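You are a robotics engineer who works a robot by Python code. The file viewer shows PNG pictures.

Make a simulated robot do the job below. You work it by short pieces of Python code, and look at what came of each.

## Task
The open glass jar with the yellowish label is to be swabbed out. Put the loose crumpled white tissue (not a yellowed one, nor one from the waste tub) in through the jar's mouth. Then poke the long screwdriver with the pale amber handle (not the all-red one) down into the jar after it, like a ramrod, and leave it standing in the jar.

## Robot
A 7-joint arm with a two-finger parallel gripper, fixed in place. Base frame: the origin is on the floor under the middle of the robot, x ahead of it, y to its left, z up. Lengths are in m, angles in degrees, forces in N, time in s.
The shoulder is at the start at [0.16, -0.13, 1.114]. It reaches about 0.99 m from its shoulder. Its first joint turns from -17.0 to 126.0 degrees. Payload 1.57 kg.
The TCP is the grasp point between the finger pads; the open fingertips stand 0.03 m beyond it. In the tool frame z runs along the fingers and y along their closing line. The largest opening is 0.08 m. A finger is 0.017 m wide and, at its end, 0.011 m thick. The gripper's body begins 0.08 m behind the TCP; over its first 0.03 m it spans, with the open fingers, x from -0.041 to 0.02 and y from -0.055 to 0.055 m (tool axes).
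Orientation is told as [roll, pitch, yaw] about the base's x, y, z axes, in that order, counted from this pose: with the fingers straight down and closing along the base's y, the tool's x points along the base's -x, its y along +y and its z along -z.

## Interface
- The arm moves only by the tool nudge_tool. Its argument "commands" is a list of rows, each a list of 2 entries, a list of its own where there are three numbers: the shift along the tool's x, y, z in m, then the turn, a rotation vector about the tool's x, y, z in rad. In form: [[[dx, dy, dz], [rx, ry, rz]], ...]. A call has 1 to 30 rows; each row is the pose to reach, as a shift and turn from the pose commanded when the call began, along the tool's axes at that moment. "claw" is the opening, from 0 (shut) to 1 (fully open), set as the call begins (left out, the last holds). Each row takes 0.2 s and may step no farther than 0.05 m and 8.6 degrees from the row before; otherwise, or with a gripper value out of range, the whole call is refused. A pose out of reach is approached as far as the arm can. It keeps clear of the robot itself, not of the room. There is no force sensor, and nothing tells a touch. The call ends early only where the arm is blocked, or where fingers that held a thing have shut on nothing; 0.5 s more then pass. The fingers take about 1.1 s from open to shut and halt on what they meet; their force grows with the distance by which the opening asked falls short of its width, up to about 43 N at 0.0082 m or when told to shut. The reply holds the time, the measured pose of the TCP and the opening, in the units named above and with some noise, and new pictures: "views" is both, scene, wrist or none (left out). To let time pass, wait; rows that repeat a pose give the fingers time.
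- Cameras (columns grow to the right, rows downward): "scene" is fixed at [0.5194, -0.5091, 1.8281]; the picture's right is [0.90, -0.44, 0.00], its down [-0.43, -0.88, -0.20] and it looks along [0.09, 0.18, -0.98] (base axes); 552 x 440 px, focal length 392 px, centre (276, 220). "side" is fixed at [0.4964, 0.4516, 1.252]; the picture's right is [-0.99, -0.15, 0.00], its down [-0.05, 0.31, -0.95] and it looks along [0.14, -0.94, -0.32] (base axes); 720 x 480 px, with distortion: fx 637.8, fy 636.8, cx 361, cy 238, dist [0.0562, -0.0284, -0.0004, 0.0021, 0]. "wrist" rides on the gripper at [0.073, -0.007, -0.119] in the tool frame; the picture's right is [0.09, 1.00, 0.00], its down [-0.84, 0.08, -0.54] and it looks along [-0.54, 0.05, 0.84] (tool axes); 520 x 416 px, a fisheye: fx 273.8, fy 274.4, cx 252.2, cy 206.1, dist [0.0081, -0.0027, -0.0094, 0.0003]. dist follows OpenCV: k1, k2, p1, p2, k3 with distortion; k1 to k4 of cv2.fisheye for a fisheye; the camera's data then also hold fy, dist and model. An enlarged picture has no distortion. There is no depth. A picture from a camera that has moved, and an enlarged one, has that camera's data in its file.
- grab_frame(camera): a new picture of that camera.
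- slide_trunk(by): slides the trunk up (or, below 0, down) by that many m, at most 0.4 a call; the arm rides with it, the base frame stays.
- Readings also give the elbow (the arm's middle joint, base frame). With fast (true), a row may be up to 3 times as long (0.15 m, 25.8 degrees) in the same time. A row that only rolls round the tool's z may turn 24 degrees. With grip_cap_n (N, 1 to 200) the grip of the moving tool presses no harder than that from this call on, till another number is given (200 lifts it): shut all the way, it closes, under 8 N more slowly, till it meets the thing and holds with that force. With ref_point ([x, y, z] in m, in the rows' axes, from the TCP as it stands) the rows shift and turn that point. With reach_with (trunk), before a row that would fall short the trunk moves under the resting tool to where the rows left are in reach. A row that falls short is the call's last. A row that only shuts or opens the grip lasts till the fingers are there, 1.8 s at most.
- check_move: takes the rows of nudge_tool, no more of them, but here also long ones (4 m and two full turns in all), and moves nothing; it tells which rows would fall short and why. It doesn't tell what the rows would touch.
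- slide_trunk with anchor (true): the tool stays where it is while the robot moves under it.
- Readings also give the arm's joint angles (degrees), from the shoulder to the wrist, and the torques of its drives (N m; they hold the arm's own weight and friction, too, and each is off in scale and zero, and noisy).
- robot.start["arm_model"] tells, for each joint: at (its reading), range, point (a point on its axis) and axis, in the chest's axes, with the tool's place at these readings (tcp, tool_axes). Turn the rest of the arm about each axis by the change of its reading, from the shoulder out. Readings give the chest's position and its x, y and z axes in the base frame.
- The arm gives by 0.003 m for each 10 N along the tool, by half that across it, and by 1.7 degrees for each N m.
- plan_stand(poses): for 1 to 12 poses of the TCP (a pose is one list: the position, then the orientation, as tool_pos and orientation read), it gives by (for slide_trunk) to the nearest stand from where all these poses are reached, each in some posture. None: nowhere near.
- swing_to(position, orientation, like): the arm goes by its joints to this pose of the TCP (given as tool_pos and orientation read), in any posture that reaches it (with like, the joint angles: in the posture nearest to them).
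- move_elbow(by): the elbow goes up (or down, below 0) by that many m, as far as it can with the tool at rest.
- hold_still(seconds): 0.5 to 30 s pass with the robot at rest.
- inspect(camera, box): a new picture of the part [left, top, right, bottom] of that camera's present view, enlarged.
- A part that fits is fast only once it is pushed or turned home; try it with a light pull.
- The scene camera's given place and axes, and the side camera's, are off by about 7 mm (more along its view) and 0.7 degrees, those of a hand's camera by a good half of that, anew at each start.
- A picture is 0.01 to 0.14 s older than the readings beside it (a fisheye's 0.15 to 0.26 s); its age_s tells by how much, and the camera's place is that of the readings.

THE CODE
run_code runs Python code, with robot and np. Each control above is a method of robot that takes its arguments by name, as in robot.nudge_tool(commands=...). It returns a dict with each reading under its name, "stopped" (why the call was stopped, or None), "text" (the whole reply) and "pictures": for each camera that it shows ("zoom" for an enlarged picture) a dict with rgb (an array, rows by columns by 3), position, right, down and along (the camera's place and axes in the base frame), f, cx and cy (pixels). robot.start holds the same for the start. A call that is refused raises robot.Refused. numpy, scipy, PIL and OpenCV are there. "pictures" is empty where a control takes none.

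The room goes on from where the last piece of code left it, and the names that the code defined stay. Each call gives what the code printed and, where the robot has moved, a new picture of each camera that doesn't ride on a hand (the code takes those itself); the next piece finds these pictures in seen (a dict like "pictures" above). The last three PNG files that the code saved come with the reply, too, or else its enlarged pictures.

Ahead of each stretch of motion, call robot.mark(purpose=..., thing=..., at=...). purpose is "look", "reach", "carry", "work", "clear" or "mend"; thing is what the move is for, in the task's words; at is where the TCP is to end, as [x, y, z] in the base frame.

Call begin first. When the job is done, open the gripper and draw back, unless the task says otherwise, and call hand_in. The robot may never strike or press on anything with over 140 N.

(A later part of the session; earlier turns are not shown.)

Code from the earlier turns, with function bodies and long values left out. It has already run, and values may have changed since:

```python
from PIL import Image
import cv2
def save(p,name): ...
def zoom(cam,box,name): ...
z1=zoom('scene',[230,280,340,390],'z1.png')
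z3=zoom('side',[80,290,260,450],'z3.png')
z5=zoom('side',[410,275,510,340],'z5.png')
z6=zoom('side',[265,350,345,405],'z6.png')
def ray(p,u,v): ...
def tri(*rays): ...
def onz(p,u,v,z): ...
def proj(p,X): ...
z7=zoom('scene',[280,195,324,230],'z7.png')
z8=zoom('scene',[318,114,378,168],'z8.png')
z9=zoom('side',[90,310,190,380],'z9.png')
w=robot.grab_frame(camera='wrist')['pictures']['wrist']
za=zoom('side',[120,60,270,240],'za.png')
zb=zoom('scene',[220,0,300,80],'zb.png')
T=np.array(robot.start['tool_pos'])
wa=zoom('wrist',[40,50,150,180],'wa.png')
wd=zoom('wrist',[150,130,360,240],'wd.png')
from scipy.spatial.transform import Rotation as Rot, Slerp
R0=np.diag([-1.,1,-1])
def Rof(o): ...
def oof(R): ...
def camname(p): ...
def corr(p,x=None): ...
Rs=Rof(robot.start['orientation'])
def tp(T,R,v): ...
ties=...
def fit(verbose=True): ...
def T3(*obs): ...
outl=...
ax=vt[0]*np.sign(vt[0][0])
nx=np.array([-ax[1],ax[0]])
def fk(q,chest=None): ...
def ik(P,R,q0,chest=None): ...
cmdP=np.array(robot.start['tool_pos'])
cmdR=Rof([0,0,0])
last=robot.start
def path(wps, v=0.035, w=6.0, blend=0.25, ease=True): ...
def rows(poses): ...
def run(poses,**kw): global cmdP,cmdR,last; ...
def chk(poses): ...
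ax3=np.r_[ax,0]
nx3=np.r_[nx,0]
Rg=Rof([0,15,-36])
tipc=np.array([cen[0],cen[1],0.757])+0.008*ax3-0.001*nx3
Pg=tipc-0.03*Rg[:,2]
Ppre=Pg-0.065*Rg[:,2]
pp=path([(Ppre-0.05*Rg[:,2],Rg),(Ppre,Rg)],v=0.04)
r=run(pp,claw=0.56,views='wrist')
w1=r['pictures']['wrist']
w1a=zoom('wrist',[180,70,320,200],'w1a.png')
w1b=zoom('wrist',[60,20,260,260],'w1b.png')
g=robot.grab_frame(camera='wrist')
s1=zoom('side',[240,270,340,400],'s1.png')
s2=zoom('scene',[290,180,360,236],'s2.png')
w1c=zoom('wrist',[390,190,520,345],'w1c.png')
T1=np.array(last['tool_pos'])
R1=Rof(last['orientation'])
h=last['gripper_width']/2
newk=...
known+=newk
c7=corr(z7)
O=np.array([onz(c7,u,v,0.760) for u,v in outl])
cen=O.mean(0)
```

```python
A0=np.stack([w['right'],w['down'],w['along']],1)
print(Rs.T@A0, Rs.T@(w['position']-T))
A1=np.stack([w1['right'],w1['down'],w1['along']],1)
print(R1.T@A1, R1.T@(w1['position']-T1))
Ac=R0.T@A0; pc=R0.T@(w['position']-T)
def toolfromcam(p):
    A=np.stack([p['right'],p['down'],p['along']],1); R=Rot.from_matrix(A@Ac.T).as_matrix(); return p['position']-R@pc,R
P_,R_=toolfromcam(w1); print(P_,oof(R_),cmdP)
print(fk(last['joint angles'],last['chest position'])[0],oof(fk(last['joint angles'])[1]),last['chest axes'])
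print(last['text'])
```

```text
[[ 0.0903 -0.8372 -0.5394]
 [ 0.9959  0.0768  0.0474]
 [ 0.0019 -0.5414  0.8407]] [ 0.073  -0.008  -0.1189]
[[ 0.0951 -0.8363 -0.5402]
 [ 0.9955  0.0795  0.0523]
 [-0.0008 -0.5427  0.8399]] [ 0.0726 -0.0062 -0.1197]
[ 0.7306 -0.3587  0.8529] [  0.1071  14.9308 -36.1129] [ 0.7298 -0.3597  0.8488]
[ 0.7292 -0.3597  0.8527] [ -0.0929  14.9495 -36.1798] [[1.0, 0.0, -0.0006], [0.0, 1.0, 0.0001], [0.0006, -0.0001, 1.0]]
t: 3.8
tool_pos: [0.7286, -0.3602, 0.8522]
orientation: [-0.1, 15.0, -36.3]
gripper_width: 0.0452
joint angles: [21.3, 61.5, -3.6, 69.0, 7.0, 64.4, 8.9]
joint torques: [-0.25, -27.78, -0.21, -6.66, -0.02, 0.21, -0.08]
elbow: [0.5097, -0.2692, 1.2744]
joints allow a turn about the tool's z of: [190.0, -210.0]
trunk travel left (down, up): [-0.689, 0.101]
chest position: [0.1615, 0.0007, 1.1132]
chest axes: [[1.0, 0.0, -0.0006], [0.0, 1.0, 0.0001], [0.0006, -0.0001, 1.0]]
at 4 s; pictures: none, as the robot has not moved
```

```python
pc=np.array([0.0728,-0.0071,-0.119])
T0,R0s=toolfromcam(w); T1,R1=toolfromcam(w1); h=0.0224
known=[(za,(395,352),tp(T0,R0s,[-.0085,-.04,.03])),(za,(443,354),tp(T0,R0s,[.0085,-.04,.03])),
(zb,(201,163),tp(T0,R0s,[-.0085,.04,.03])),(zb,(164,179),tp(T0,R0s,[.0085,.04,.03])),
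(wd,(93,205),tp(T0,R0s,[.0085,-.04,.03])),(wd,(96,262),tp(T0,R0s,[-.0085,-.04,.03])),
(wd,(416,231),tp(T0,R0s,[.0085,.04,.03])),(wd,(402,287),tp(T0,R0s,[-.0085,.04,.03])),
(s1,(397,196),tp(T1,R1,[-.0085,-h,.03])),(s1,(428,204),tp(T1,R1,[.0085,-h,.03])),
(s2,(182,146),tp(T1,R1,[.0085,h,.03])),(s2,(219,155),tp(T1,R1,[-.0085,h,.03])),
(w1a,(140,374),tp(T1,R1,[.0085,-h,.03])),(w1a,(408,396),tp(T1,R1,[.0085,h,.03]))]
CAL=fit()
for p,uv,X in known[8:]: print(uv,proj(corr(p),X).round(1))
c7=corr(z7); O=np.array([onz(c7,u,v,0.758) for u,v in outl]); cen=O.mean(0); print(cen)
print(onz(corr(w1a),200,265,0.758),onz(corr(w1a),330,243,0.753),onz(corr(w1a),207,335,0.758),onz(corr(w1a),309,340,0.756))
print('mouth',T3((z8,296,161),(z9,318,158)))
```

```text
cost 25.80140062469668
[[ 0.53  0.45 -0.29 -1.06  1.16  0.29]
 [-0.57  0.1   0.53 -1.09 -0.15 -0.58]
 [ 0.09 -0.5   1.19  0.92 -0.    0.76]]
known [np.float64(0.4), np.float64(0.0), np.float64(0.9), np.float64(0.7), np.float64(0.7), np.float64(0.5), np.float64(0.6), np.float64(0.2), np.float64(1.0), np.float64(2.1), np.float64(2.2), np.float64(2.1), np.float64(0.6), np.float64(0.8)]
ambertip [ 0.5495 -0.55    0.7545] [0.0008 0.0011 0.0015] [0.3, 0.3, 0.6]
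redtip [ 0.5486 -0.567   0.7598] [0.0009 0.0011 0.0015] [0.4, 0.5, 0.8]
ambercollar [ 0.4752 -0.6532  0.7587] [0.0011 0.0014 0.0018] [0.8, 0.6, 1.3]
redcollar [ 0.469  -0.6102  0.7582] [0.001  0.0013 0.0017] [0.9, 0.4, 1.0]
paper1 [ 0.4756 -0.5571  0.7537] [0.0009 0.0012 0.0016] [0.4, 0.4, 0.8]
paper2 [ 0.575  -0.5558  0.7537] [0.0008 0.0011 0.0016] [0.7, 0.7, 0.8]
speck [ 0.8626 -0.3642  0.7507] [0.0008 0.0009 0.0012] [0.5, 0.2, 0.2, 0.3]
corner [1.0837 0.1533 0.7511] [0.0023 0.0013 0.0016] [0.5, 0.5]
lid [ 1.1833 -0.0846  0.7631] [0.0018 0.0012 0.0016] [0.5, 0.2, 0.6]
shaft [ 0.648  -0.4212  0.7646] [0.0006 0.0007 0.0013] [0.2, 0.2, 0.1, 0.2]
crank [ 0.6318 -0.3996  0.7623] [0.0006 0.0007 0.0012] [0.0, 0.2, 0.3, 0.2]
brush [ 0.7862 -0.5334  0.7749] [0.0008 0.001  0.0014] [0.1, 0.2, 0.2]
staple1 [ 0.6539 -0.2772  0.734 ] [0.0008 0.0014 0.0019] [0.4, 0.4]
staple2 [ 0.7873 -0.1438  0.7348] [0.0011 0.0011 0.0019] [0.2, 0.2]
tA [ 0.6673 -0.318   0.7574] [0.0006 0.0006 0.0012] [0.3, 0.3, 0.7, 0.2]
tB [ 0.7386 -0.3627  0.7517] [0.0006 0.0007 0.0013] [0.2, 0.6, 1.2, 0.5]
(397, 196) [[396.6 198.4]]
(428, 204) [[423.3 201.9]]
(182, 146) [[175.8 148.9]]
(219, 155) [[222.5 160.2]]
(140, 374) [[142.  370.7]]
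(408, 396) [[405.1 392.2]]
[ 0.7017 -0.3407  0.758 ]
[ 0.6946 -0.3543  0.758 ] [ 0.7065 -0.3253  0.753 ] [ 0.7091 -0.3616  0.758 ] [ 0.7232 -0.3412  0.756 ]
mouth (array([ 0.8929, -0.2274,  0.8688]), array([0.0005, 0.0005]))
at 4 s; pictures: none, as the robot has not moved
```

```python
tipc=np.array([cen[0],cen[1],0.7528])+0.009*ax3-0.0005*nx3
Pg=tipc-0.03*Rg[:,2]
r=run(path([(Pg,Rg)],v=0.02),views='wrist')
w2=r['pictures']['wrist']; save(w2,'w2.png'); P_,R_=toolfromcam(w2); print(P_,oof(R_),'tip',P_+0.03*R_[:,2])
s3=zoom('side',[260,330,360,400],'s3.png')
w2a=zoom('wrist',[180,90,330,240],'w2a.png')
```

```text
n 6 stopped None pos [0.7138, -0.3504, 0.7817] ori [-0.1, 15.0, -36.3] w 0.0452 err [-0.0014  0.0003 -0.0001] 0.29
 q [21.2, 66.3, -3.0, 71.9, 7.3, 56.7, 8.5] tq [-0.13, -27.77, -0.2, -6.82, -0.07, 0.32, -0.01] chest [0.1616, 0.0007, 1.1131] elbow [0.5179, -0.2708, 1.2397]
[ 0.7132 -0.3501  0.7826] [  0.0438  15.0029 -36.1802] tip [ 0.707  -0.3455  0.7536]
at 6 s; pictures: scene, side, w2.png, s3.png, w2a.png
```

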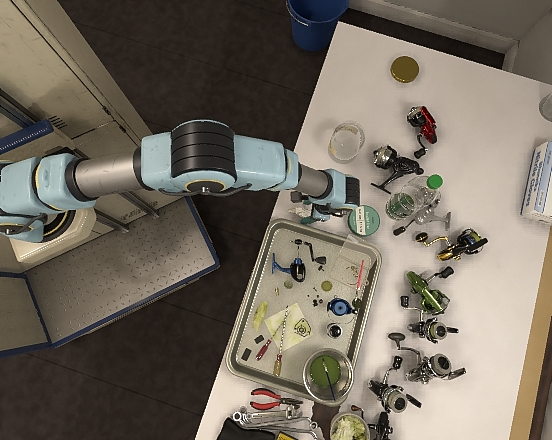

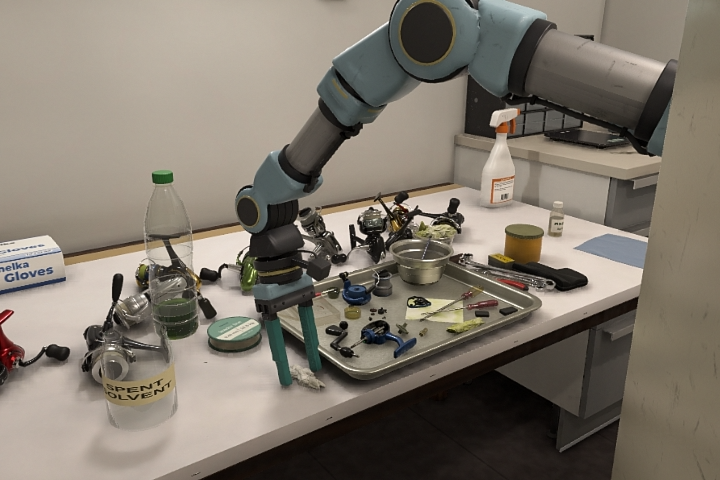

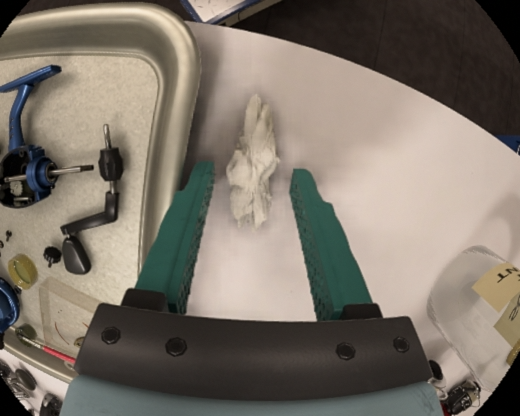

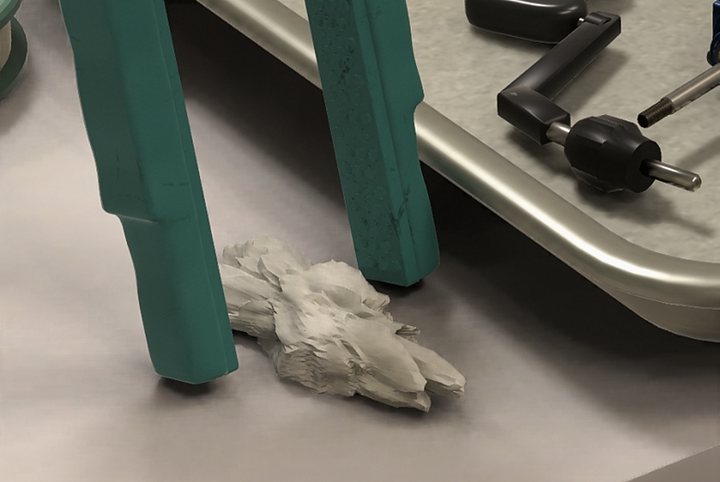

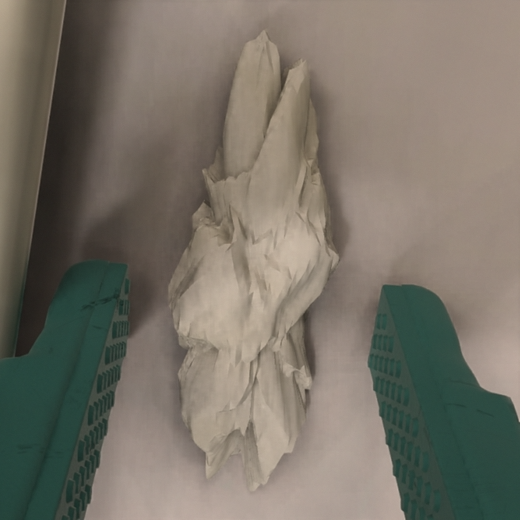

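```python
r=run([(cmdP,cmdR)],claw=0,grip_cap_n=8,views='wrist')
s4=zoom('side',[260,330,360,400],'s4.png')
w3a=zoom('wrist',[180,90,330,240],'w3a.png')
```

```text
n 1 stopped None pos [0.7142, -0.3504, 0.7819] ori [-0.2, 15.0, -36.3] w 0.0052 err [-0.001   0.0003  0.0001] 0.31
 q [21.2, 66.4, -3.1, 71.8, 7.2, 56.8, 8.6] tq [-0.45, -27.72, -0.36, -6.19, -0.09, 0.31, 0.04] chest [0.1616, 0.0007, 1.1131] elbow [0.5179, -0.2708, 1.2397]
at 9 s; pictures: scene, side, s4.png, w3a.png
```

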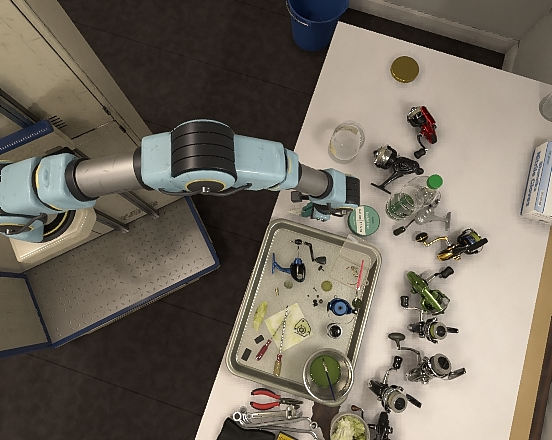

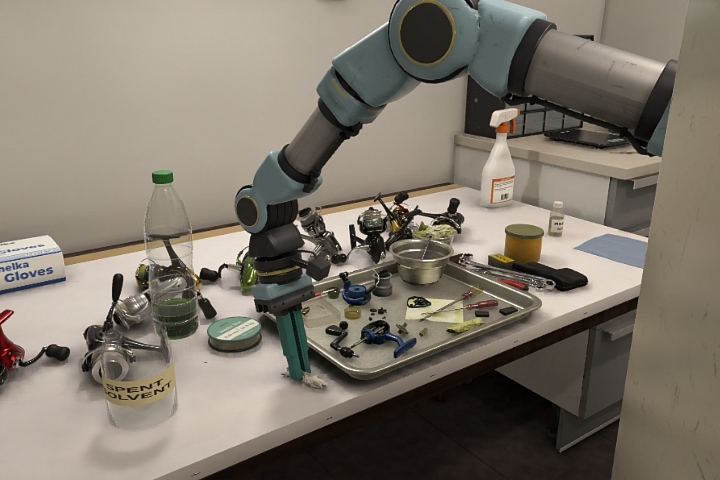

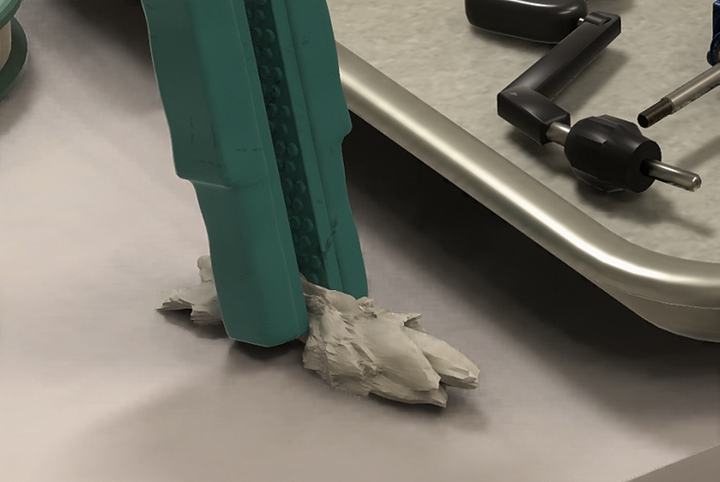

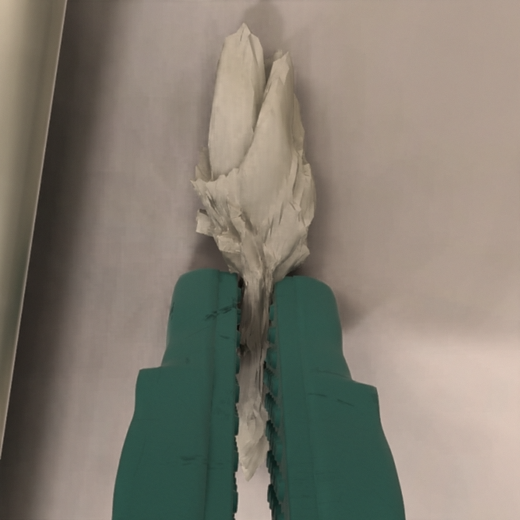

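```python
J=np.array([0.8929,-0.2274,0.8688])
def attip(tip,R): return (np.array(tip)-0.03*R[:,2],R)
Rj=Rof([0,-45,-18]); hj=np.array([np.cos(np.radians(-18)),np.sin(np.radians(-18)),0])
wps=[attip([0.712,-0.343,0.83],Rof([0,10,-35])),attip([0.79,-0.29,0.945],Rof([0,-22,-26])),attip(J+0.006*hj+[0,0,0.068],Rj)]
pp=path(wps,v=0.035,w=7); chk(pp)
robot.mark(purpose='carry',thing='loose crumpled white tissue',at=attip(J+0.006*hj,Rj)[0].tolist())
r=run(pp,views='wrist')
w4=r['pictures']['wrist']; P_,R_=toolfromcam(w4); print(P_,oof(R_),'tip',P_+0.03*R_[:,2])
s5=zoom('side',[50,240,250,440],'s5.png')
s6=zoom('scene',[310,100,385,170],'s6.png')
w4a=zoom('wrist',[150,0,360,220],'w4a.png')
```

```text
every row is in reach
n 13 stopped None pos [0.8768, -0.2225, 0.9562] ori [-0.3, -45.0, -18.0] w 0.0049 err [-0.0016  0.0002 -0.0018] 0.3
 q [-8.6, 46.6, -18.7, 96.1, -0.6, -4.5, 19.7] tq [0.22, -24.56, -2.25, -6.78, -0.12, -0.7, -0.08] chest [0.1615, 0.0011, 1.1131] elbow [0.4754, -0.0948, 1.3637]
[ 0.8766 -0.2227  0.9573] [ -0.1073 -45.0194 -17.8786] tip [ 0.8968 -0.2293  0.9361]
at 13 s; pictures: scene, side, s5.png, s6.png, w4a.png
```

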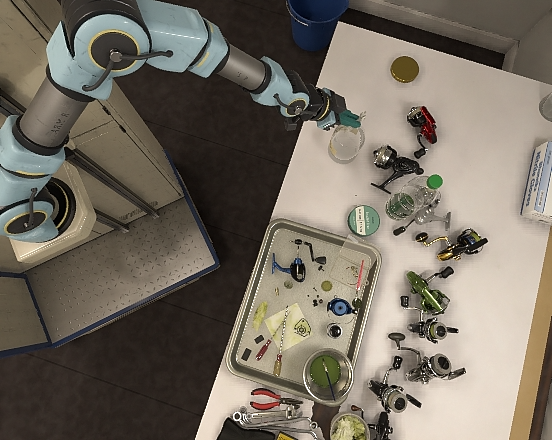

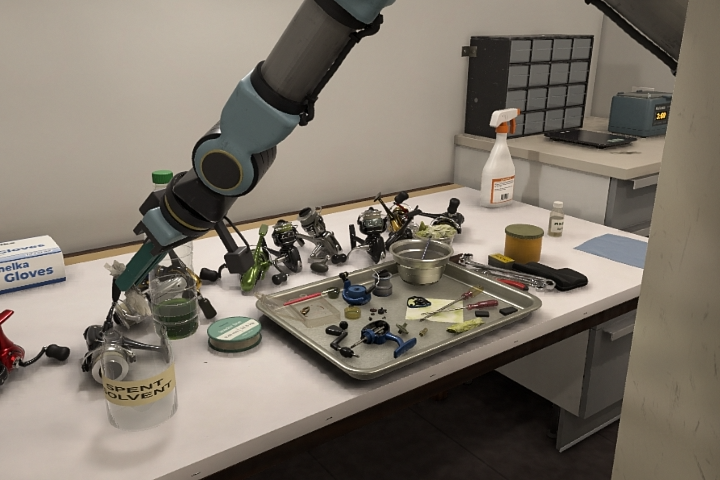

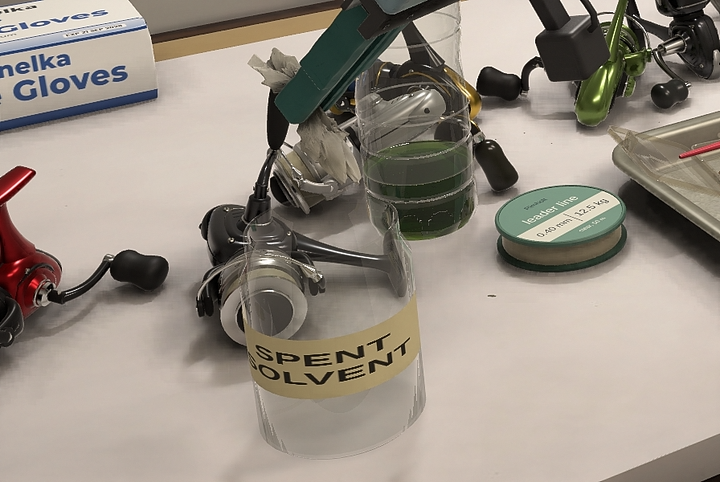

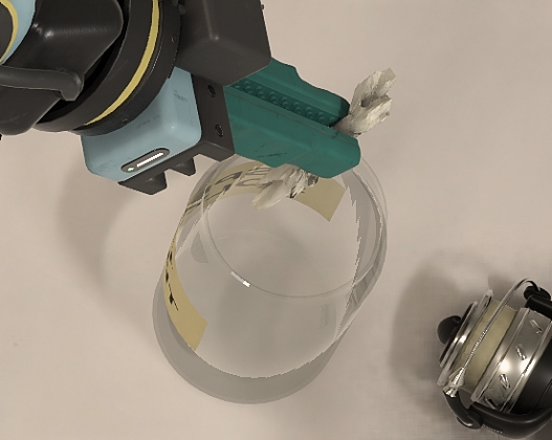

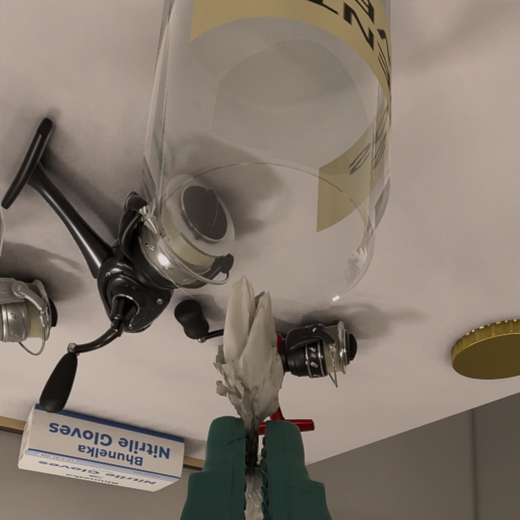

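```python
print('A end',T3((s6,253,203),(w4a,243,277),(s5,356,180)))
print('B end',T3((s6,393,70),(s5,248,64)))
def overlay(p,curves,name,raw=False):
    im=np.ascontiguousarray(np.asarray(p['rgb']).astype(np.uint8)).copy()
    for X in curves:
        for u,v in proj(p if raw else corr(p),X):
            if abs(u)<5000 and abs(v)<5000: cv2.circle(im,(int(round(u)),int(round(v))),1,(255,0,0),-1)
    Image.fromarray(im).save(name)
def circ(c,r,n=36): a=np.linspace(0,2*np.pi,n,endpoint=False); return np.array(c)+r*np.c_[np.cos(a),np.sin(a),0*a]
cv=[circ(J,0.0385),circ([J[0],J[1],0.753],0.046)]
overlay(w4a,cv,'o1.png');overlay(s6,cv,'o2.png');overlay(z3,cv,'o3.png')
```

```text
A end (array([ 0.8685, -0.226 ,  0.8972]), array([0.001 , 0.0015, 0.0011]))
B end (array([ 0.9183, -0.2206,  0.9604]), array([0.0002, 0.0002]))
at 13 s; pictures: o1.png, o2.png, o3.png
```

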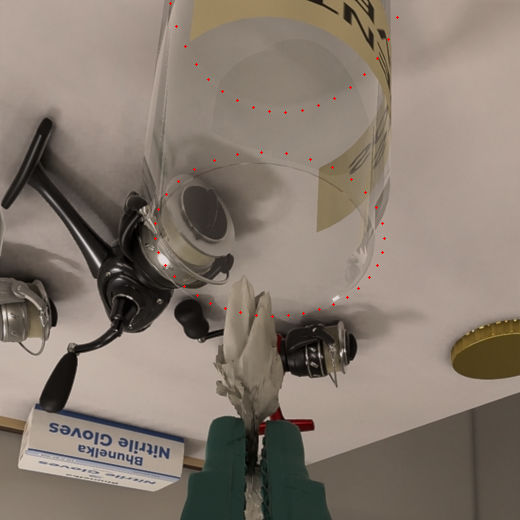

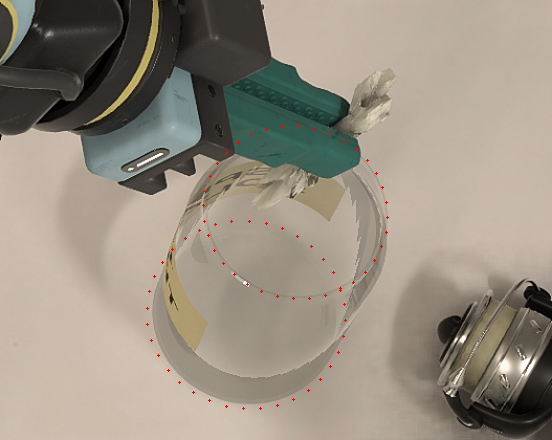

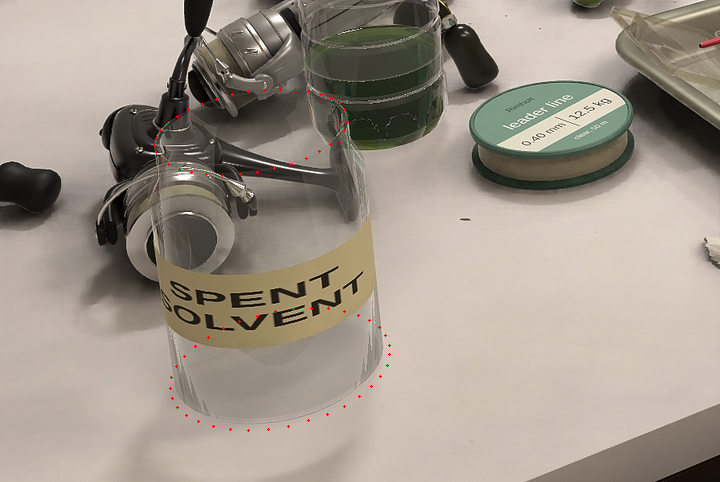

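```python
J=np.array([0.8926,-0.2285,0.8688])
r=run(path([attip(J+0.009*hj+[0,0,0.03],Rj),attip(J+0.005*hj+[0,0,-0.002],Rj)],v=0.018),views='wrist')
w5=r['pictures']['wrist']; P_,R_=toolfromcam(w5); print('tip',P_+0.03*R_[:,2])
s7=zoom('side',[50,270,250,440],'s7.png')
s8=zoom('scene',[310,100,385,170],'s8.png')
```

```text
n 6 stopped None pos [0.8775, -0.2269, 0.8891] ori [-0.3, -45.0, -18.0] w 0.0049 err [ 0.0003 -0.0034  0.0011] 0.3
 q [-8.1, 53.9, -18.2, 95.3, 0.8, -10.8, 20.2] tq [0.46, -25.42, -2.31, -6.48, -0.11, -0.69, -0.04] chest [0.1615, 0.0011, 1.1131] elbow [0.5064, -0.0909, 1.3221]
tip [ 0.8968 -0.232   0.8663]
at 14 s; pictures: scene, side, s7.png, s8.png
```

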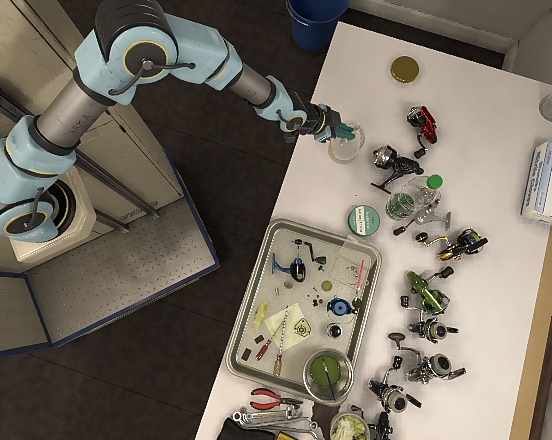

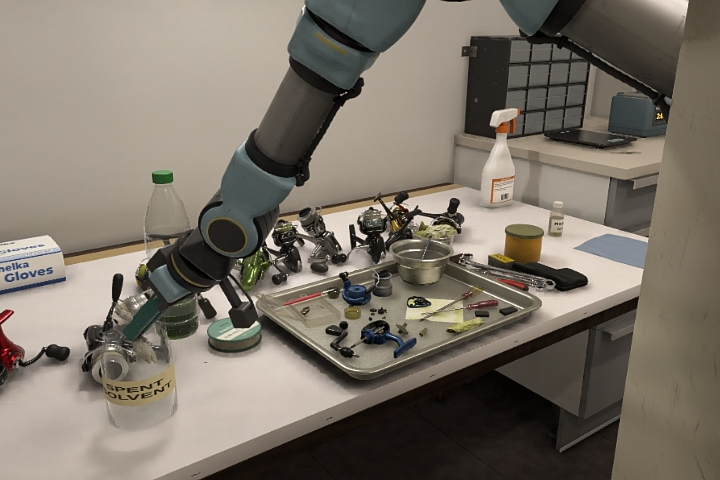

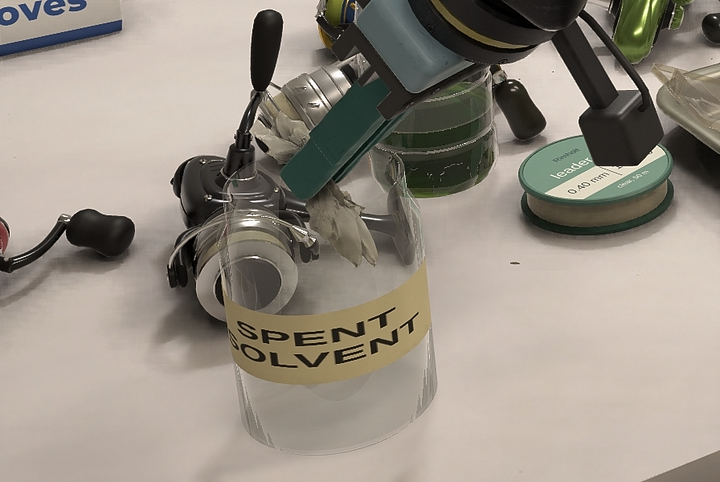

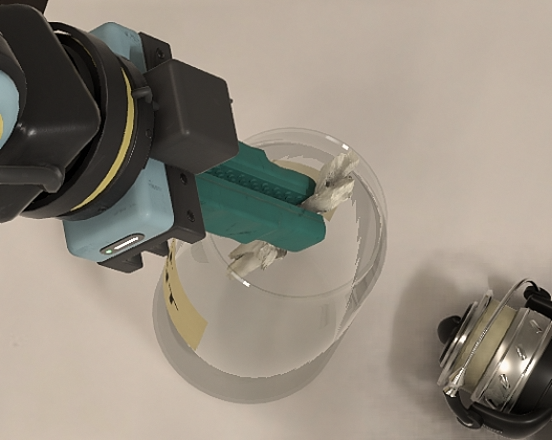

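```python
robot.mark(purpose='clear',thing='loose crumpled white tissue',at=cmdP.tolist())
r=run([(cmdP,cmdR)],claw=0.43,views='wrist')
s9=zoom('side',[50,290,250,440],'s9.png')
s10=zoom('scene',[310,100,385,170],'s10.png')
save(r['pictures']['wrist'],'w6.png')
```

```text
n 1 stopped None pos [0.8777, -0.2263, 0.8897] ori [-0.2, -44.9, -18.0] w 0.0342 err [ 0.0005 -0.0028  0.0017] 0.22
 q [-8.1, 54.0, -18.2, 95.1, 0.8, -10.6, 20.2] tq [0.04, -25.58, -2.91, -6.33, -0.06, -0.69, -0.02] chest [0.1615, 0.0011, 1.1131] elbow [0.5064, -0.0909, 1.3221]
at 15 s; pictures: scene, side, s9.png, s10.png, w6.png
```

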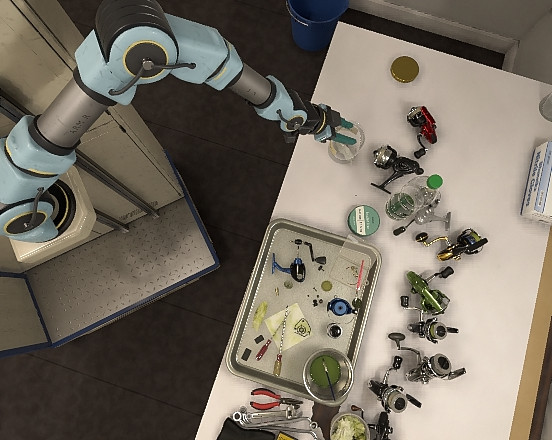

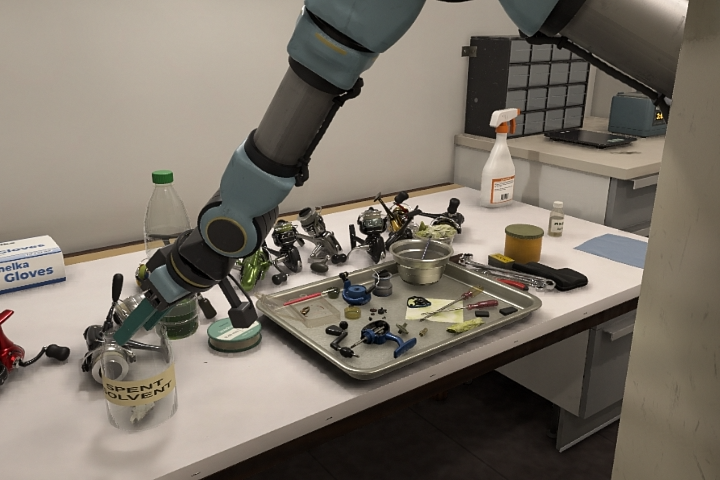

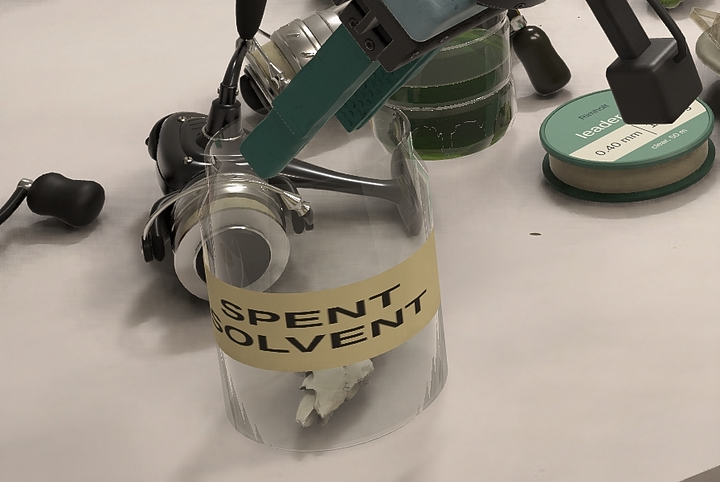

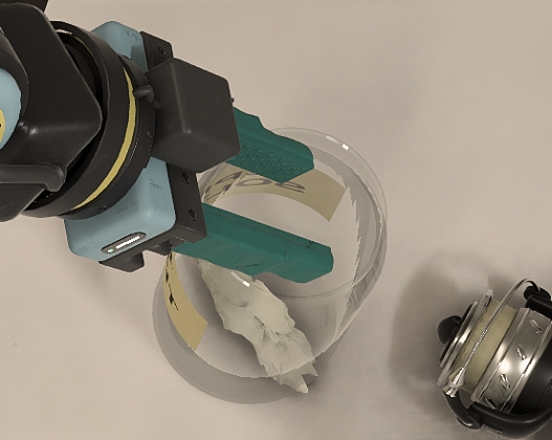

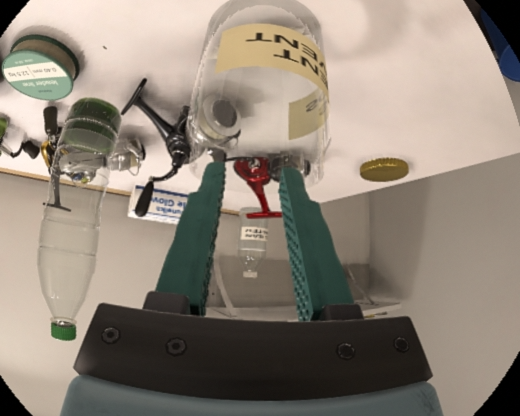

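```python
Atip=T3(*ties['ambertip'])[0]; Acol=T3(*ties['ambercollar'][:2])[0]; Aend=T3((z1,241,386),(z5,520,93))[0]
d=(Atip-Aend); Ls=np.linalg.norm(d); d/=Ls; hd=np.degrees(np.arctan2(d[1],d[0])); print(Atip,Acol,Aend,Ls,hd,d)
c1=corr(z1)
print('handle dia',np.linalg.norm(onz(c1,233,350,0.762)-onz(c1,260,354,0.762)))
for uv in [(251,326),(243,378),(237,392),(232,420)]: print(uv,(onz(c1,*uv,0.762)-Aend)@d)
print('rim',(onz(c1,233,415,0.778)-Aend)@d)
G=Aend+0.022*d
def seqfor(yg,pg,yf,pf):
    Ra=Rof([0,pg,yg]); Rf=Rof([0,pf,yf])
    Rm=Slerp([0,1],Rot.from_matrix([Ra,Rf]))(0.5).as_matrix()
    return [attip(J+[-0.04,0.01,0.07],Rj),attip(G+[0,0,0.15],Ra),attip(G+[0,0,-0.006],Ra),attip(G+[-0.03,-0.04,0.05],Ra),attip([0.58,-0.52,1.03],Rm),attip(J+[0,0,0.19],Rf),attip(J+[0,0,0.045],Rf)]
for a in [(hd-180,15,-45,-72),(hd-180,15,-25,-72),(hd,-15,130,72)]:
    s=seqfor(*a); print(a); chk(s)
    q=np.array(last['joint angles'])
    pp=path(s,v=0.05,w=8,blend=0,ease=False)
    for i,(P,R) in enumerate(pp):
        q,e=ik(P,R,q)
        if i%4==0 or i==len(pp)-1: print('  ',P,q.round(0),round(e,1))
```

```text
[ 0.5495 -0.55    0.7545] [ 0.4747 -0.6531  0.7593] [ 0.4421 -0.6972  0.7629] 0.1823956226084457 53.88483871983551 [ 0.5888  0.807  -0.046 ]
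handle dia 0.017635691437071246
(251, 326) 0.037672033279833726
(243, 378) 0.0054012110552069045
(237, 392) -0.0036298790371164123
(232, 420) -0.02085806171020436
rim -0.015325557955178221
(np.float64(-126.1151612801645), 15, -45, -72)
every row is in reach
   [ 0.8513 -0.2168  0.9297] [-10.  47. -19. 102.   1. -10.  20.] 0.0
   [ 0.7491 -0.3154  0.9558] [  6.  36. -12. 112.   4.  -2.  26.] 0.0
   [ 0.6472 -0.4417  0.9507] [ 33.  34.  -1. 111.  12.  14.  28.] 0.0
   [ 0.5453 -0.5681  0.9456] [49. 39. -4. 98. 20. 37. 33.] 0.0
   [ 0.4505 -0.6857  0.9271] [ 61.  53. -10.  74.  23.  64.  46.] 0.0
   [ 0.4282 -0.7155  0.8265] [65. 65. -9. 67. 24. 60. 42.] 0.0
   [ 0.4969 -0.6146  0.9494] [ 50.  38.  -9. 101.  19.  30.  36.] 0.0
   [ 0.5882 -0.4896  1.056 ] [  5.  23. -36. 119.   2.   9.  51.] 0.0
   [ 0.729  -0.3502  1.062 ] [-15.  30. -30. 115. -96.  22. 151.] 0.0
   [ 0.8698 -0.2109  1.068 ] [ -15.   43.  -11.   97. -104.   46.  141.] 0.0
   [ 0.8724 -0.2083  0.9231] [ -15.   59.  -10.   93. -112.   51.  157.] 0.0
(np.float64(-126.1151612801645), 15, -25, -72)
every row is in reach
   [ 0.8515 -0.2169  0.9294] [-10.  47. -19. 102.   1. -10.  20.] 0.0
   [ 0.7501 -0.314   0.9559] [  6.  36. -12. 112.   4.  -2.  26.] 0.0
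   [ 0.6491 -0.4393  0.9508] [ 32.  34.  -1. 111.  12.  13.  28.] 0.0
   [ 0.5481 -0.5646  0.9457] [49. 39. -4. 99. 20. 37. 33.] 0.0
   [ 0.4505 -0.6857  0.9342] [ 61.  53. -10.  74.  23.  64.  46.] 0.0
   [ 0.4317 -0.7108  0.8199] [65. 65. -9. 68. 25. 58. 42.] 0.0
   [ 0.4837 -0.6321  0.933 ] [57. 40. -4. 98. 22. 32. 29.] 0.0
   [ 0.5574 -0.5229  1.0404] [ 45.  20.  -1. 119.  16.   8.  24.] 0.0
   [ 0.6892 -0.3895  1.0601] [  4.  23. -20. 124.  25. -16.  14.] 0.0
   [ 0.8299 -0.2524  1.0664] [-15.  36. -23. 113.  33. -32.  -1.] 0.0
   [ 0.8667 -0.2164  0.9231] [-12.  56. -15. 105.  30. -49.   1.] 0.0
(np.float64(53.88483871983551), -15, 130, 72)
every row is in reach
   [ 0.8512 -0.2168  0.9299] [-10.  47. -19. 102.   1. -10.  20.] 0.0
   [ 0.7301 -0.3389  0.9549] [ 39.  36.  18. 115. -39.  -6.  10.] 0.0
   [ 0.6053 -0.4938  0.9486] [ 90.  56.  61. 105. -44.  32. -40.] 0.0
   [ 0.4805 -0.6486  0.9423] [ 98.  67.  65.  81. -44.  66. -82.] 0.0
   [ 0.4505 -0.6857  0.7896] [ 95.  81.  57.  71. -52.  63. -93.] 0.0
   [ 0.473  -0.6498  0.915 ] [ 98.  63.  61.  92. -60.  55. -86.] 0.0
   [ 0.5607 -0.5229  1.0388] [ 89.  39.  65. 115. -80.  46. -63.] 0.0
   [ 0.6947 -0.3847  1.0605] [  59.   40.   60.  116. -103.   63.  -44.] 0.0
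   [ 0.8359 -0.2446  1.0665] [  28.   51.   50.   99. -117.   80.  -51.] 0.0
   [ 0.8743 -0.2066  0.9231] [  18.   69.   41.   89. -130.   84.  -45.] 0.0
at 15 s; pictures: scene, side
```

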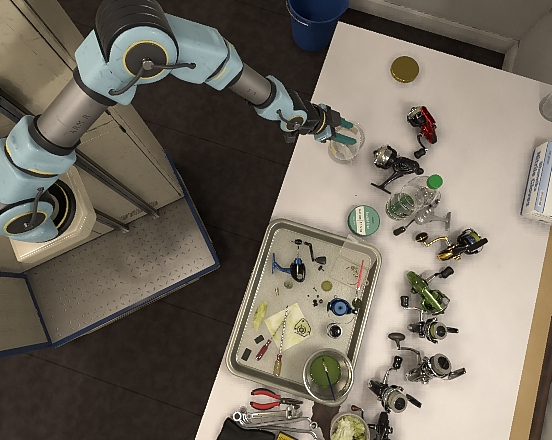

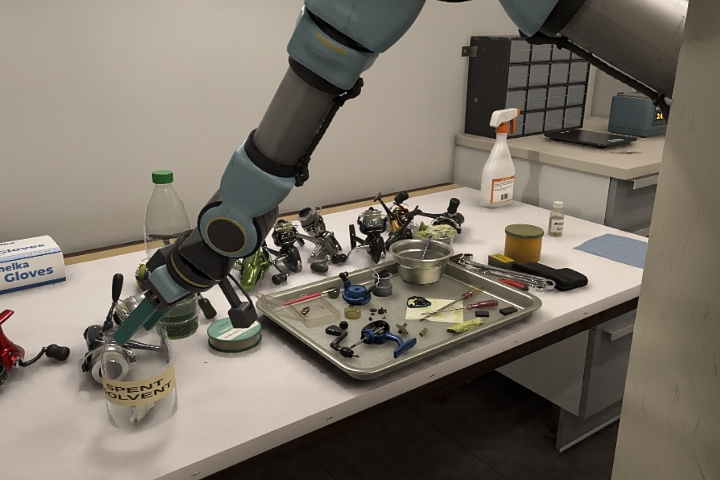

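```python
Ra=Rof([0,15,hd-180])
p1=attip(J+[-0.035,0.008,0.06],Rj)
robot.mark(purpose='clear',thing='open glass jar',at=p1[0].tolist())
r=run(path([p1],v=0.04))
Gt=np.array([G[0],G[1],0.7565])
Pa=attip(Gt,Ra)[0]
pp=path([(Pa-0.06*Ra[:,2]+[0.02,0.03,0.09],Rof([0,12,hd-175])),(Pa-0.06*Ra[:,2],Ra)],v=0.042,w=7.5); chk(pp)
robot.mark(purpose='reach',thing='long screwdriver with the pale amber handle',at=Pa.tolist())
r=run(pp,claw=0.5,views='wrist')
w7=r['pictures']['wrist']; P_,R_=toolfromcam(w7); print(P_,oof(R_),'tip',P_+0.03*R_[:,2]); save(w7,'w7.png')
w7a=zoom('wrist',[170,60,340,220],'w7a.png')
s11=zoom('side',[400,230,540,345],'s11.png')
```

```text
n 4 stopped None pos [0.8368, -0.2153, 0.9486] ori [-0.2, -44.9, -18.0] w 0.0342 err [-0.0006 -0.0014 -0.0014] 0.22
 q [-11.2, 43.8, -20.3, 104.9, 0.9, -10.1, 19.0] tq [-0.43, -23.59, -2.83, -6.33, -0.01, -0.55, -0.07] chest [0.1615, 0.0011, 1.1131] elbow [0.4621, -0.0832, 1.379]
every row is in reach
n 20 stopped None pos [0.4422, -0.6981, 0.8443] ori [0.2, 15.1, -126.0] w 0.04 err [0.0008 0.0002 0.0009] 0.23
 q [62.8, 61.6, -9.9, 71.1, 25.5, 58.5, 42.4] tq [-0.61, -28.41, -0.89, -6.73, 0.07, 0.13, -0.01] chest [0.1613, 0.0002, 1.1132] elbow [0.3258, -0.4637, 1.2731]
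[ 0.4413 -0.6996  0.8452] [   0.2284   15.093  -126.0089] tip [ 0.446  -0.6933  0.8162]
at 21 s; pictures: scene, side, w7.png, w7a.png, s11.png
```

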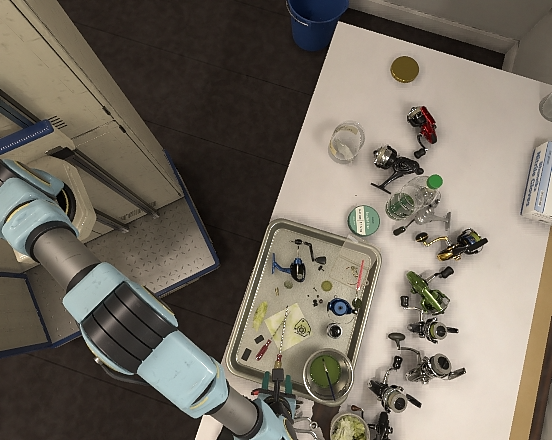

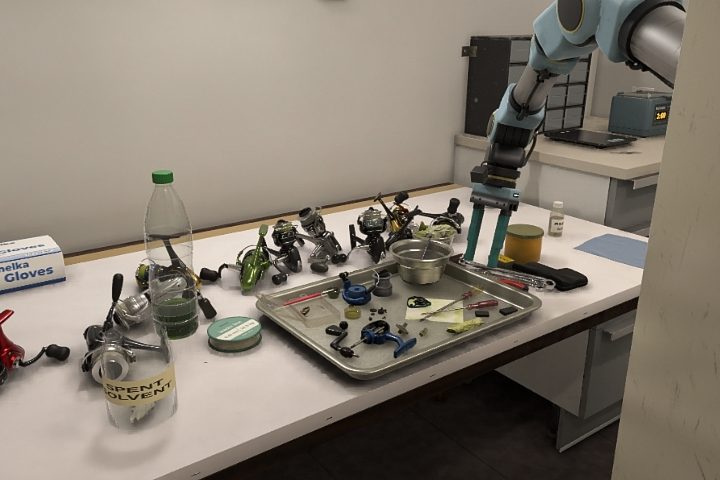

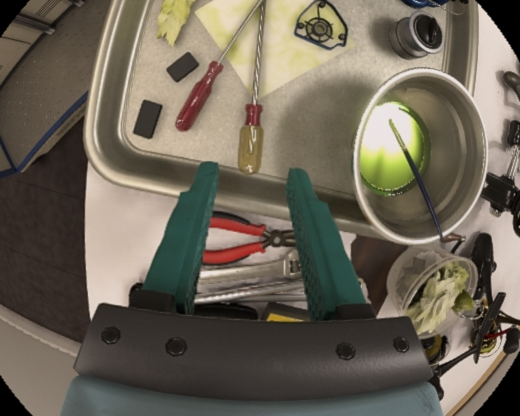

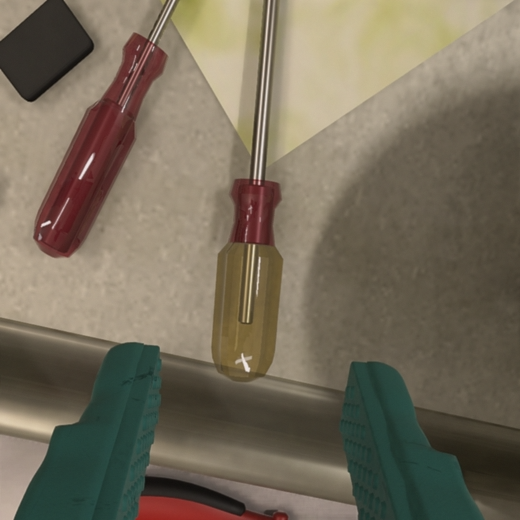

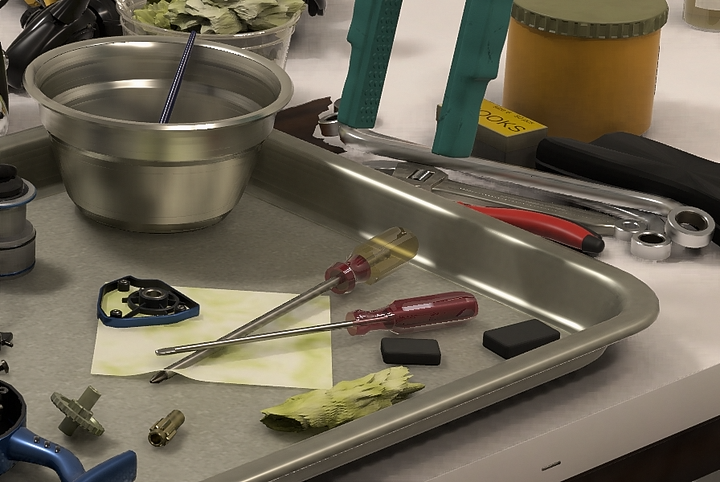

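```python
w7b=zoom('wrist',[180,0,360,110],'w7b.png')
s12=zoom('side',[400,295,475,335],'s12.png')
ties['ambercollar']=[(z1,254,298),(z5,392,164),(w7a,258,182)]
ties['redcollar']=[(z1,216,241),(z5,416,240),(w7a,151,42)]
ties['pinend']=[(z1,246.5,357),(w7a,246,322)]
ties['blk']=[(z1,166,257),(w7a,31,101)]
CAL=fit()
print('end',T3((z1,241,386),(z5,520,93),(w7a,239,378)))
print(proj(corr(s11),[tp(P_,R_,[.0085,.02,.03]),tp(P_,R_,[.0085,-.02,.03])]))
cw=corr(w7a)
for z in (0.760,0.763):
    a,b=onz(cw,215,300,z),onz(cw,280,305,z); print(z,(a+b)/2,np.linalg.norm(a-b),onz(cw,252,246,z),onz(cw,241,366,z))
```

```text
cost 24.64029549094589
[[ 0.39  0.36 -0.7  -1.17  1.16  0.47]
 [-0.71  0.17  0.19 -1.07  0.03 -0.47]
 [-0.01 -0.64  1.11  0.75 -0.02  1.01]]
known [np.float64(0.1), np.float64(0.2), np.float64(0.9), np.float64(1.0), np.float64(0.3), np.float64(0.9), np.float64(0.4), np.float64(0.4), np.float64(1.0), np.float64(2.9), np.float64(1.8), np.float64(1.7), np.float64(0.7), np.float64(0.5)]
ambertip [ 0.5482 -0.5512  0.753 ] [0.0006 0.0009 0.0014] [0.1, 0.3, 0.3]
redtip [ 0.5472 -0.5682  0.7584] [0.0006 0.0009 0.0014] [0.1, 0.3, 0.4]
ambercollar [ 0.4724 -0.6552  0.758 ] [0.0006 0.0007 0.0017] [0.6, 0.1, 0.6]
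redcollar [ 0.4662 -0.6117  0.7572] [0.0006 0.0006 0.0016] [0.4, 0.3, 0.3]
paper1 [ 0.4739 -0.5582  0.7522] [0.0006 0.0009 0.0015] [0.2, 0.4, 0.5]
paper2 [ 0.5737 -0.557   0.7523] [0.0006 0.0009 0.0014] [0.4, 0.7, 0.6]
speck [ 0.8626 -0.3651  0.7497] [0.0008 0.0008 0.0012] [0.7, 0.3, 0.1, 0.3]
corner [1.0851 0.1534 0.7502] [0.0019 0.0013 0.0016] [0.6, 0.6]
lid [ 1.1837 -0.0854  0.7634] [0.0017 0.001  0.0016] [0.9, 0.3, 0.9]
shaft [ 0.6472 -0.4219  0.7634] [0.0005 0.0007 0.0012] [0.3, 0.3, 0.3, 0.4]
crank [ 0.631  -0.4001  0.7612] [0.0005 0.0006 0.0012] [0.3, 0.1, 0.5, 0.4]
brush [ 0.7857 -0.5348  0.7738] [0.0007 0.0009 0.0013] [0.0, 0.0, 0.1]
staple1 [ 0.6535 -0.2778  0.7325] [0.0007 0.0014 0.0018] [0.4, 0.4]
staple2 [ 0.7877 -0.1442  0.7332] [0.0011 0.0011 0.002 ] [0.3, 0.3]
tA [ 0.6667 -0.3182  0.7564] [0.0005 0.0006 0.0011] [0.5, 0.4, 1.0, 0.5]
tB [ 0.7382 -0.3632  0.7507] [0.0006 0.0006 0.0013] [0.4, 0.6, 1.1, 0.4]
pinend [ 0.4488 -0.6906  0.7228] [0.0013 0.003  0.0227] [0.5, 0.5]
blk [ 0.4311 -0.6061  0.753 ] [0.0007 0.0008 0.0036] [0.5, 0.5]
end (array([ 0.4397, -0.6989,  0.7615]), array([0.0008, 0.0008, 0.0001]))
[[357.2582 119.5549]
 [431.5657 142.9464]]
0.76 [ 0.4531 -0.6819  0.76  ] 0.01865780933395593 [ 0.4622 -0.6693  0.76  ] [ 0.4419 -0.6965  0.76  ]
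0.763 [ 0.4531 -0.6816  0.763 ] 0.018395153800306693 [ 0.4621 -0.6692  0.763 ] [ 0.4421 -0.696   0.763 ]
at 21 s; pictures: w7b.png, s12.png
```

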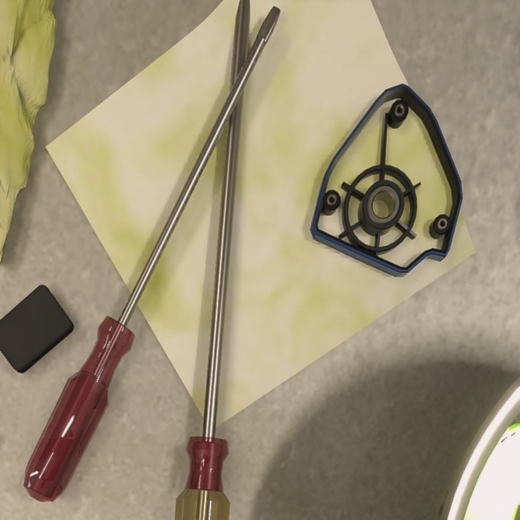

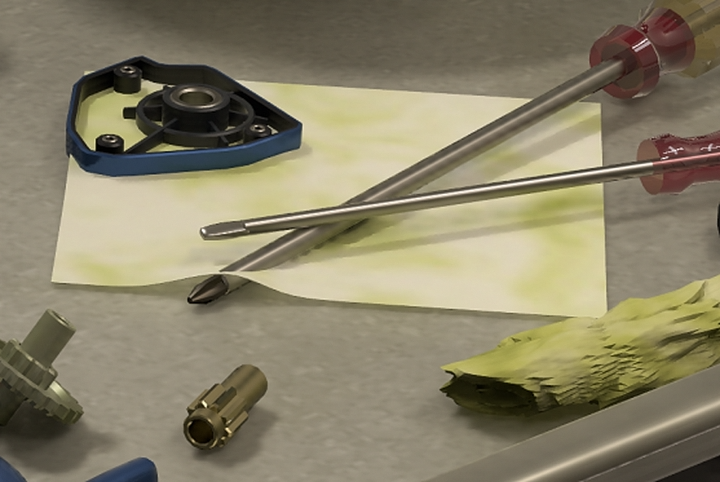

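```python
Gt=np.array([0.4535,-0.6810,0.7548])
r=run(path([attip(Gt,Ra)],v=0.02),views='wrist')
w8=r['pictures']['wrist']; P_,R_=toolfromcam(w8); print(P_,oof(R_),'tip',P_+0.03*R_[:,2])
w8a=zoom('wrist',[170,80,340,240],'w8a.png')
s13=zoom('side',[425,260,515,325],'s13.png')
```

```text
n 6 stopped None pos [0.4474, -0.6875, 0.7866] ori [0.2, 15.1, -126.0] w 0.04 err [-0.0015 -0.0002  0.0028] 0.23
 q [62.5, 66.6, -8.7, 71.1, 26.6, 53.4, 41.5] tq [0.21, -27.54, -0.7, -6.5, 0.16, 0.13, -0.07] chest [0.1613, 0.0002, 1.1132] elbow [0.3316, -0.4726, 1.239]
[ 0.4487 -0.6879  0.7866] [   0.2346   15.0481 -126.0131] tip [ 0.4533 -0.6817  0.7576]
at 23 s; pictures: scene, side, w8a.png, s13.png
```

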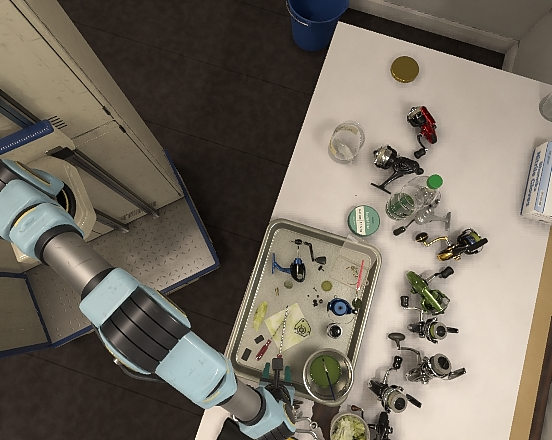

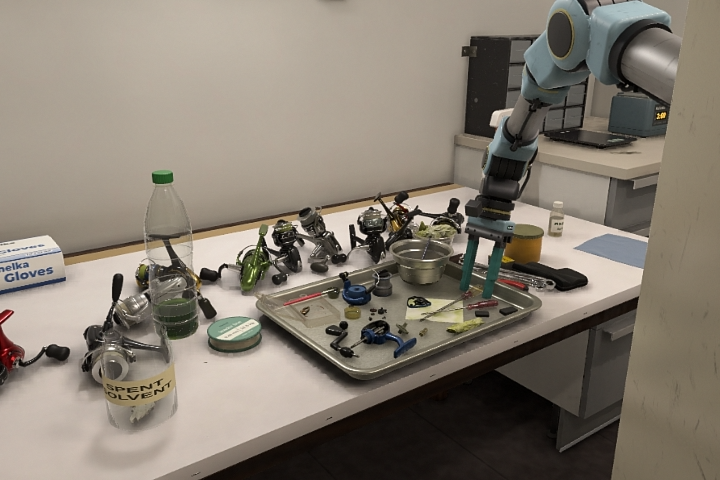

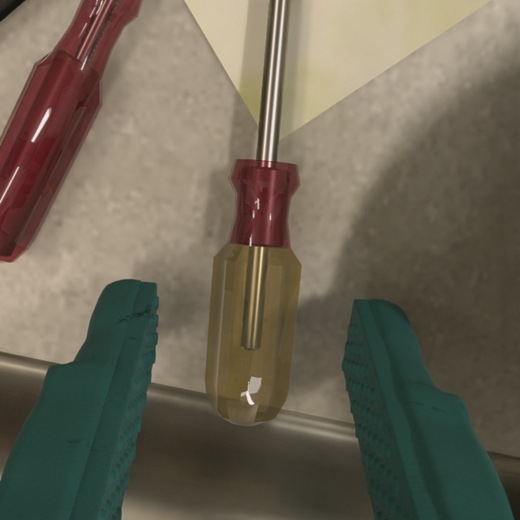

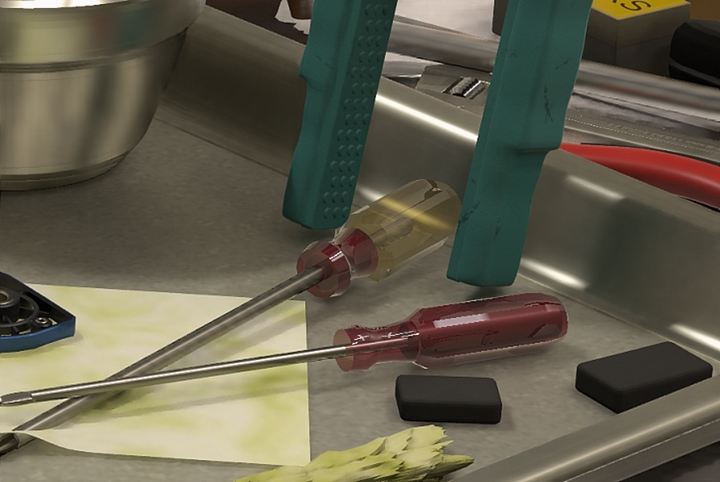

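```python
Pn=cmdP+[0,0,-0.0025]
r=run([(Pn,Ra)]*5,claw=0,grip_cap_n=32,views='wrist')
w9=r['pictures']['wrist']; Pgr,Rgr=toolfromcam(w9); print(Pgr,oof(Rgr),'tip',Pgr+0.03*Rgr[:,2])
w9a=zoom('wrist',[170,80,340,240],'w9a.png')
s14=zoom('side',[410,260,515,335],'s14.png')
s15=zoom('scene',[240,290,330,380],'s15.png')
```

```text
n 5 stopped None pos [0.4466, -0.687, 0.785] ori [0.0, 15.2, -126.1] w 0.0173 err [-0.0023  0.0003  0.0037] 0.2
 q [62.4, 66.8, -8.8, 70.9, 26.5, 53.5, 41.6] tq [0.23, -26.55, -0.71, -5.07, 0.05, 0.41, -0.07] chest [0.1612, 0.0002, 1.1132] elbow [0.3319, -0.4714, 1.2349]
[ 0.4489 -0.6891  0.7843] [   0.1258   14.9934 -126.0624] tip [ 0.4535 -0.6829  0.7554]
at 25 s; pictures: scene, side, w9a.png, s14.png, s15.png
```

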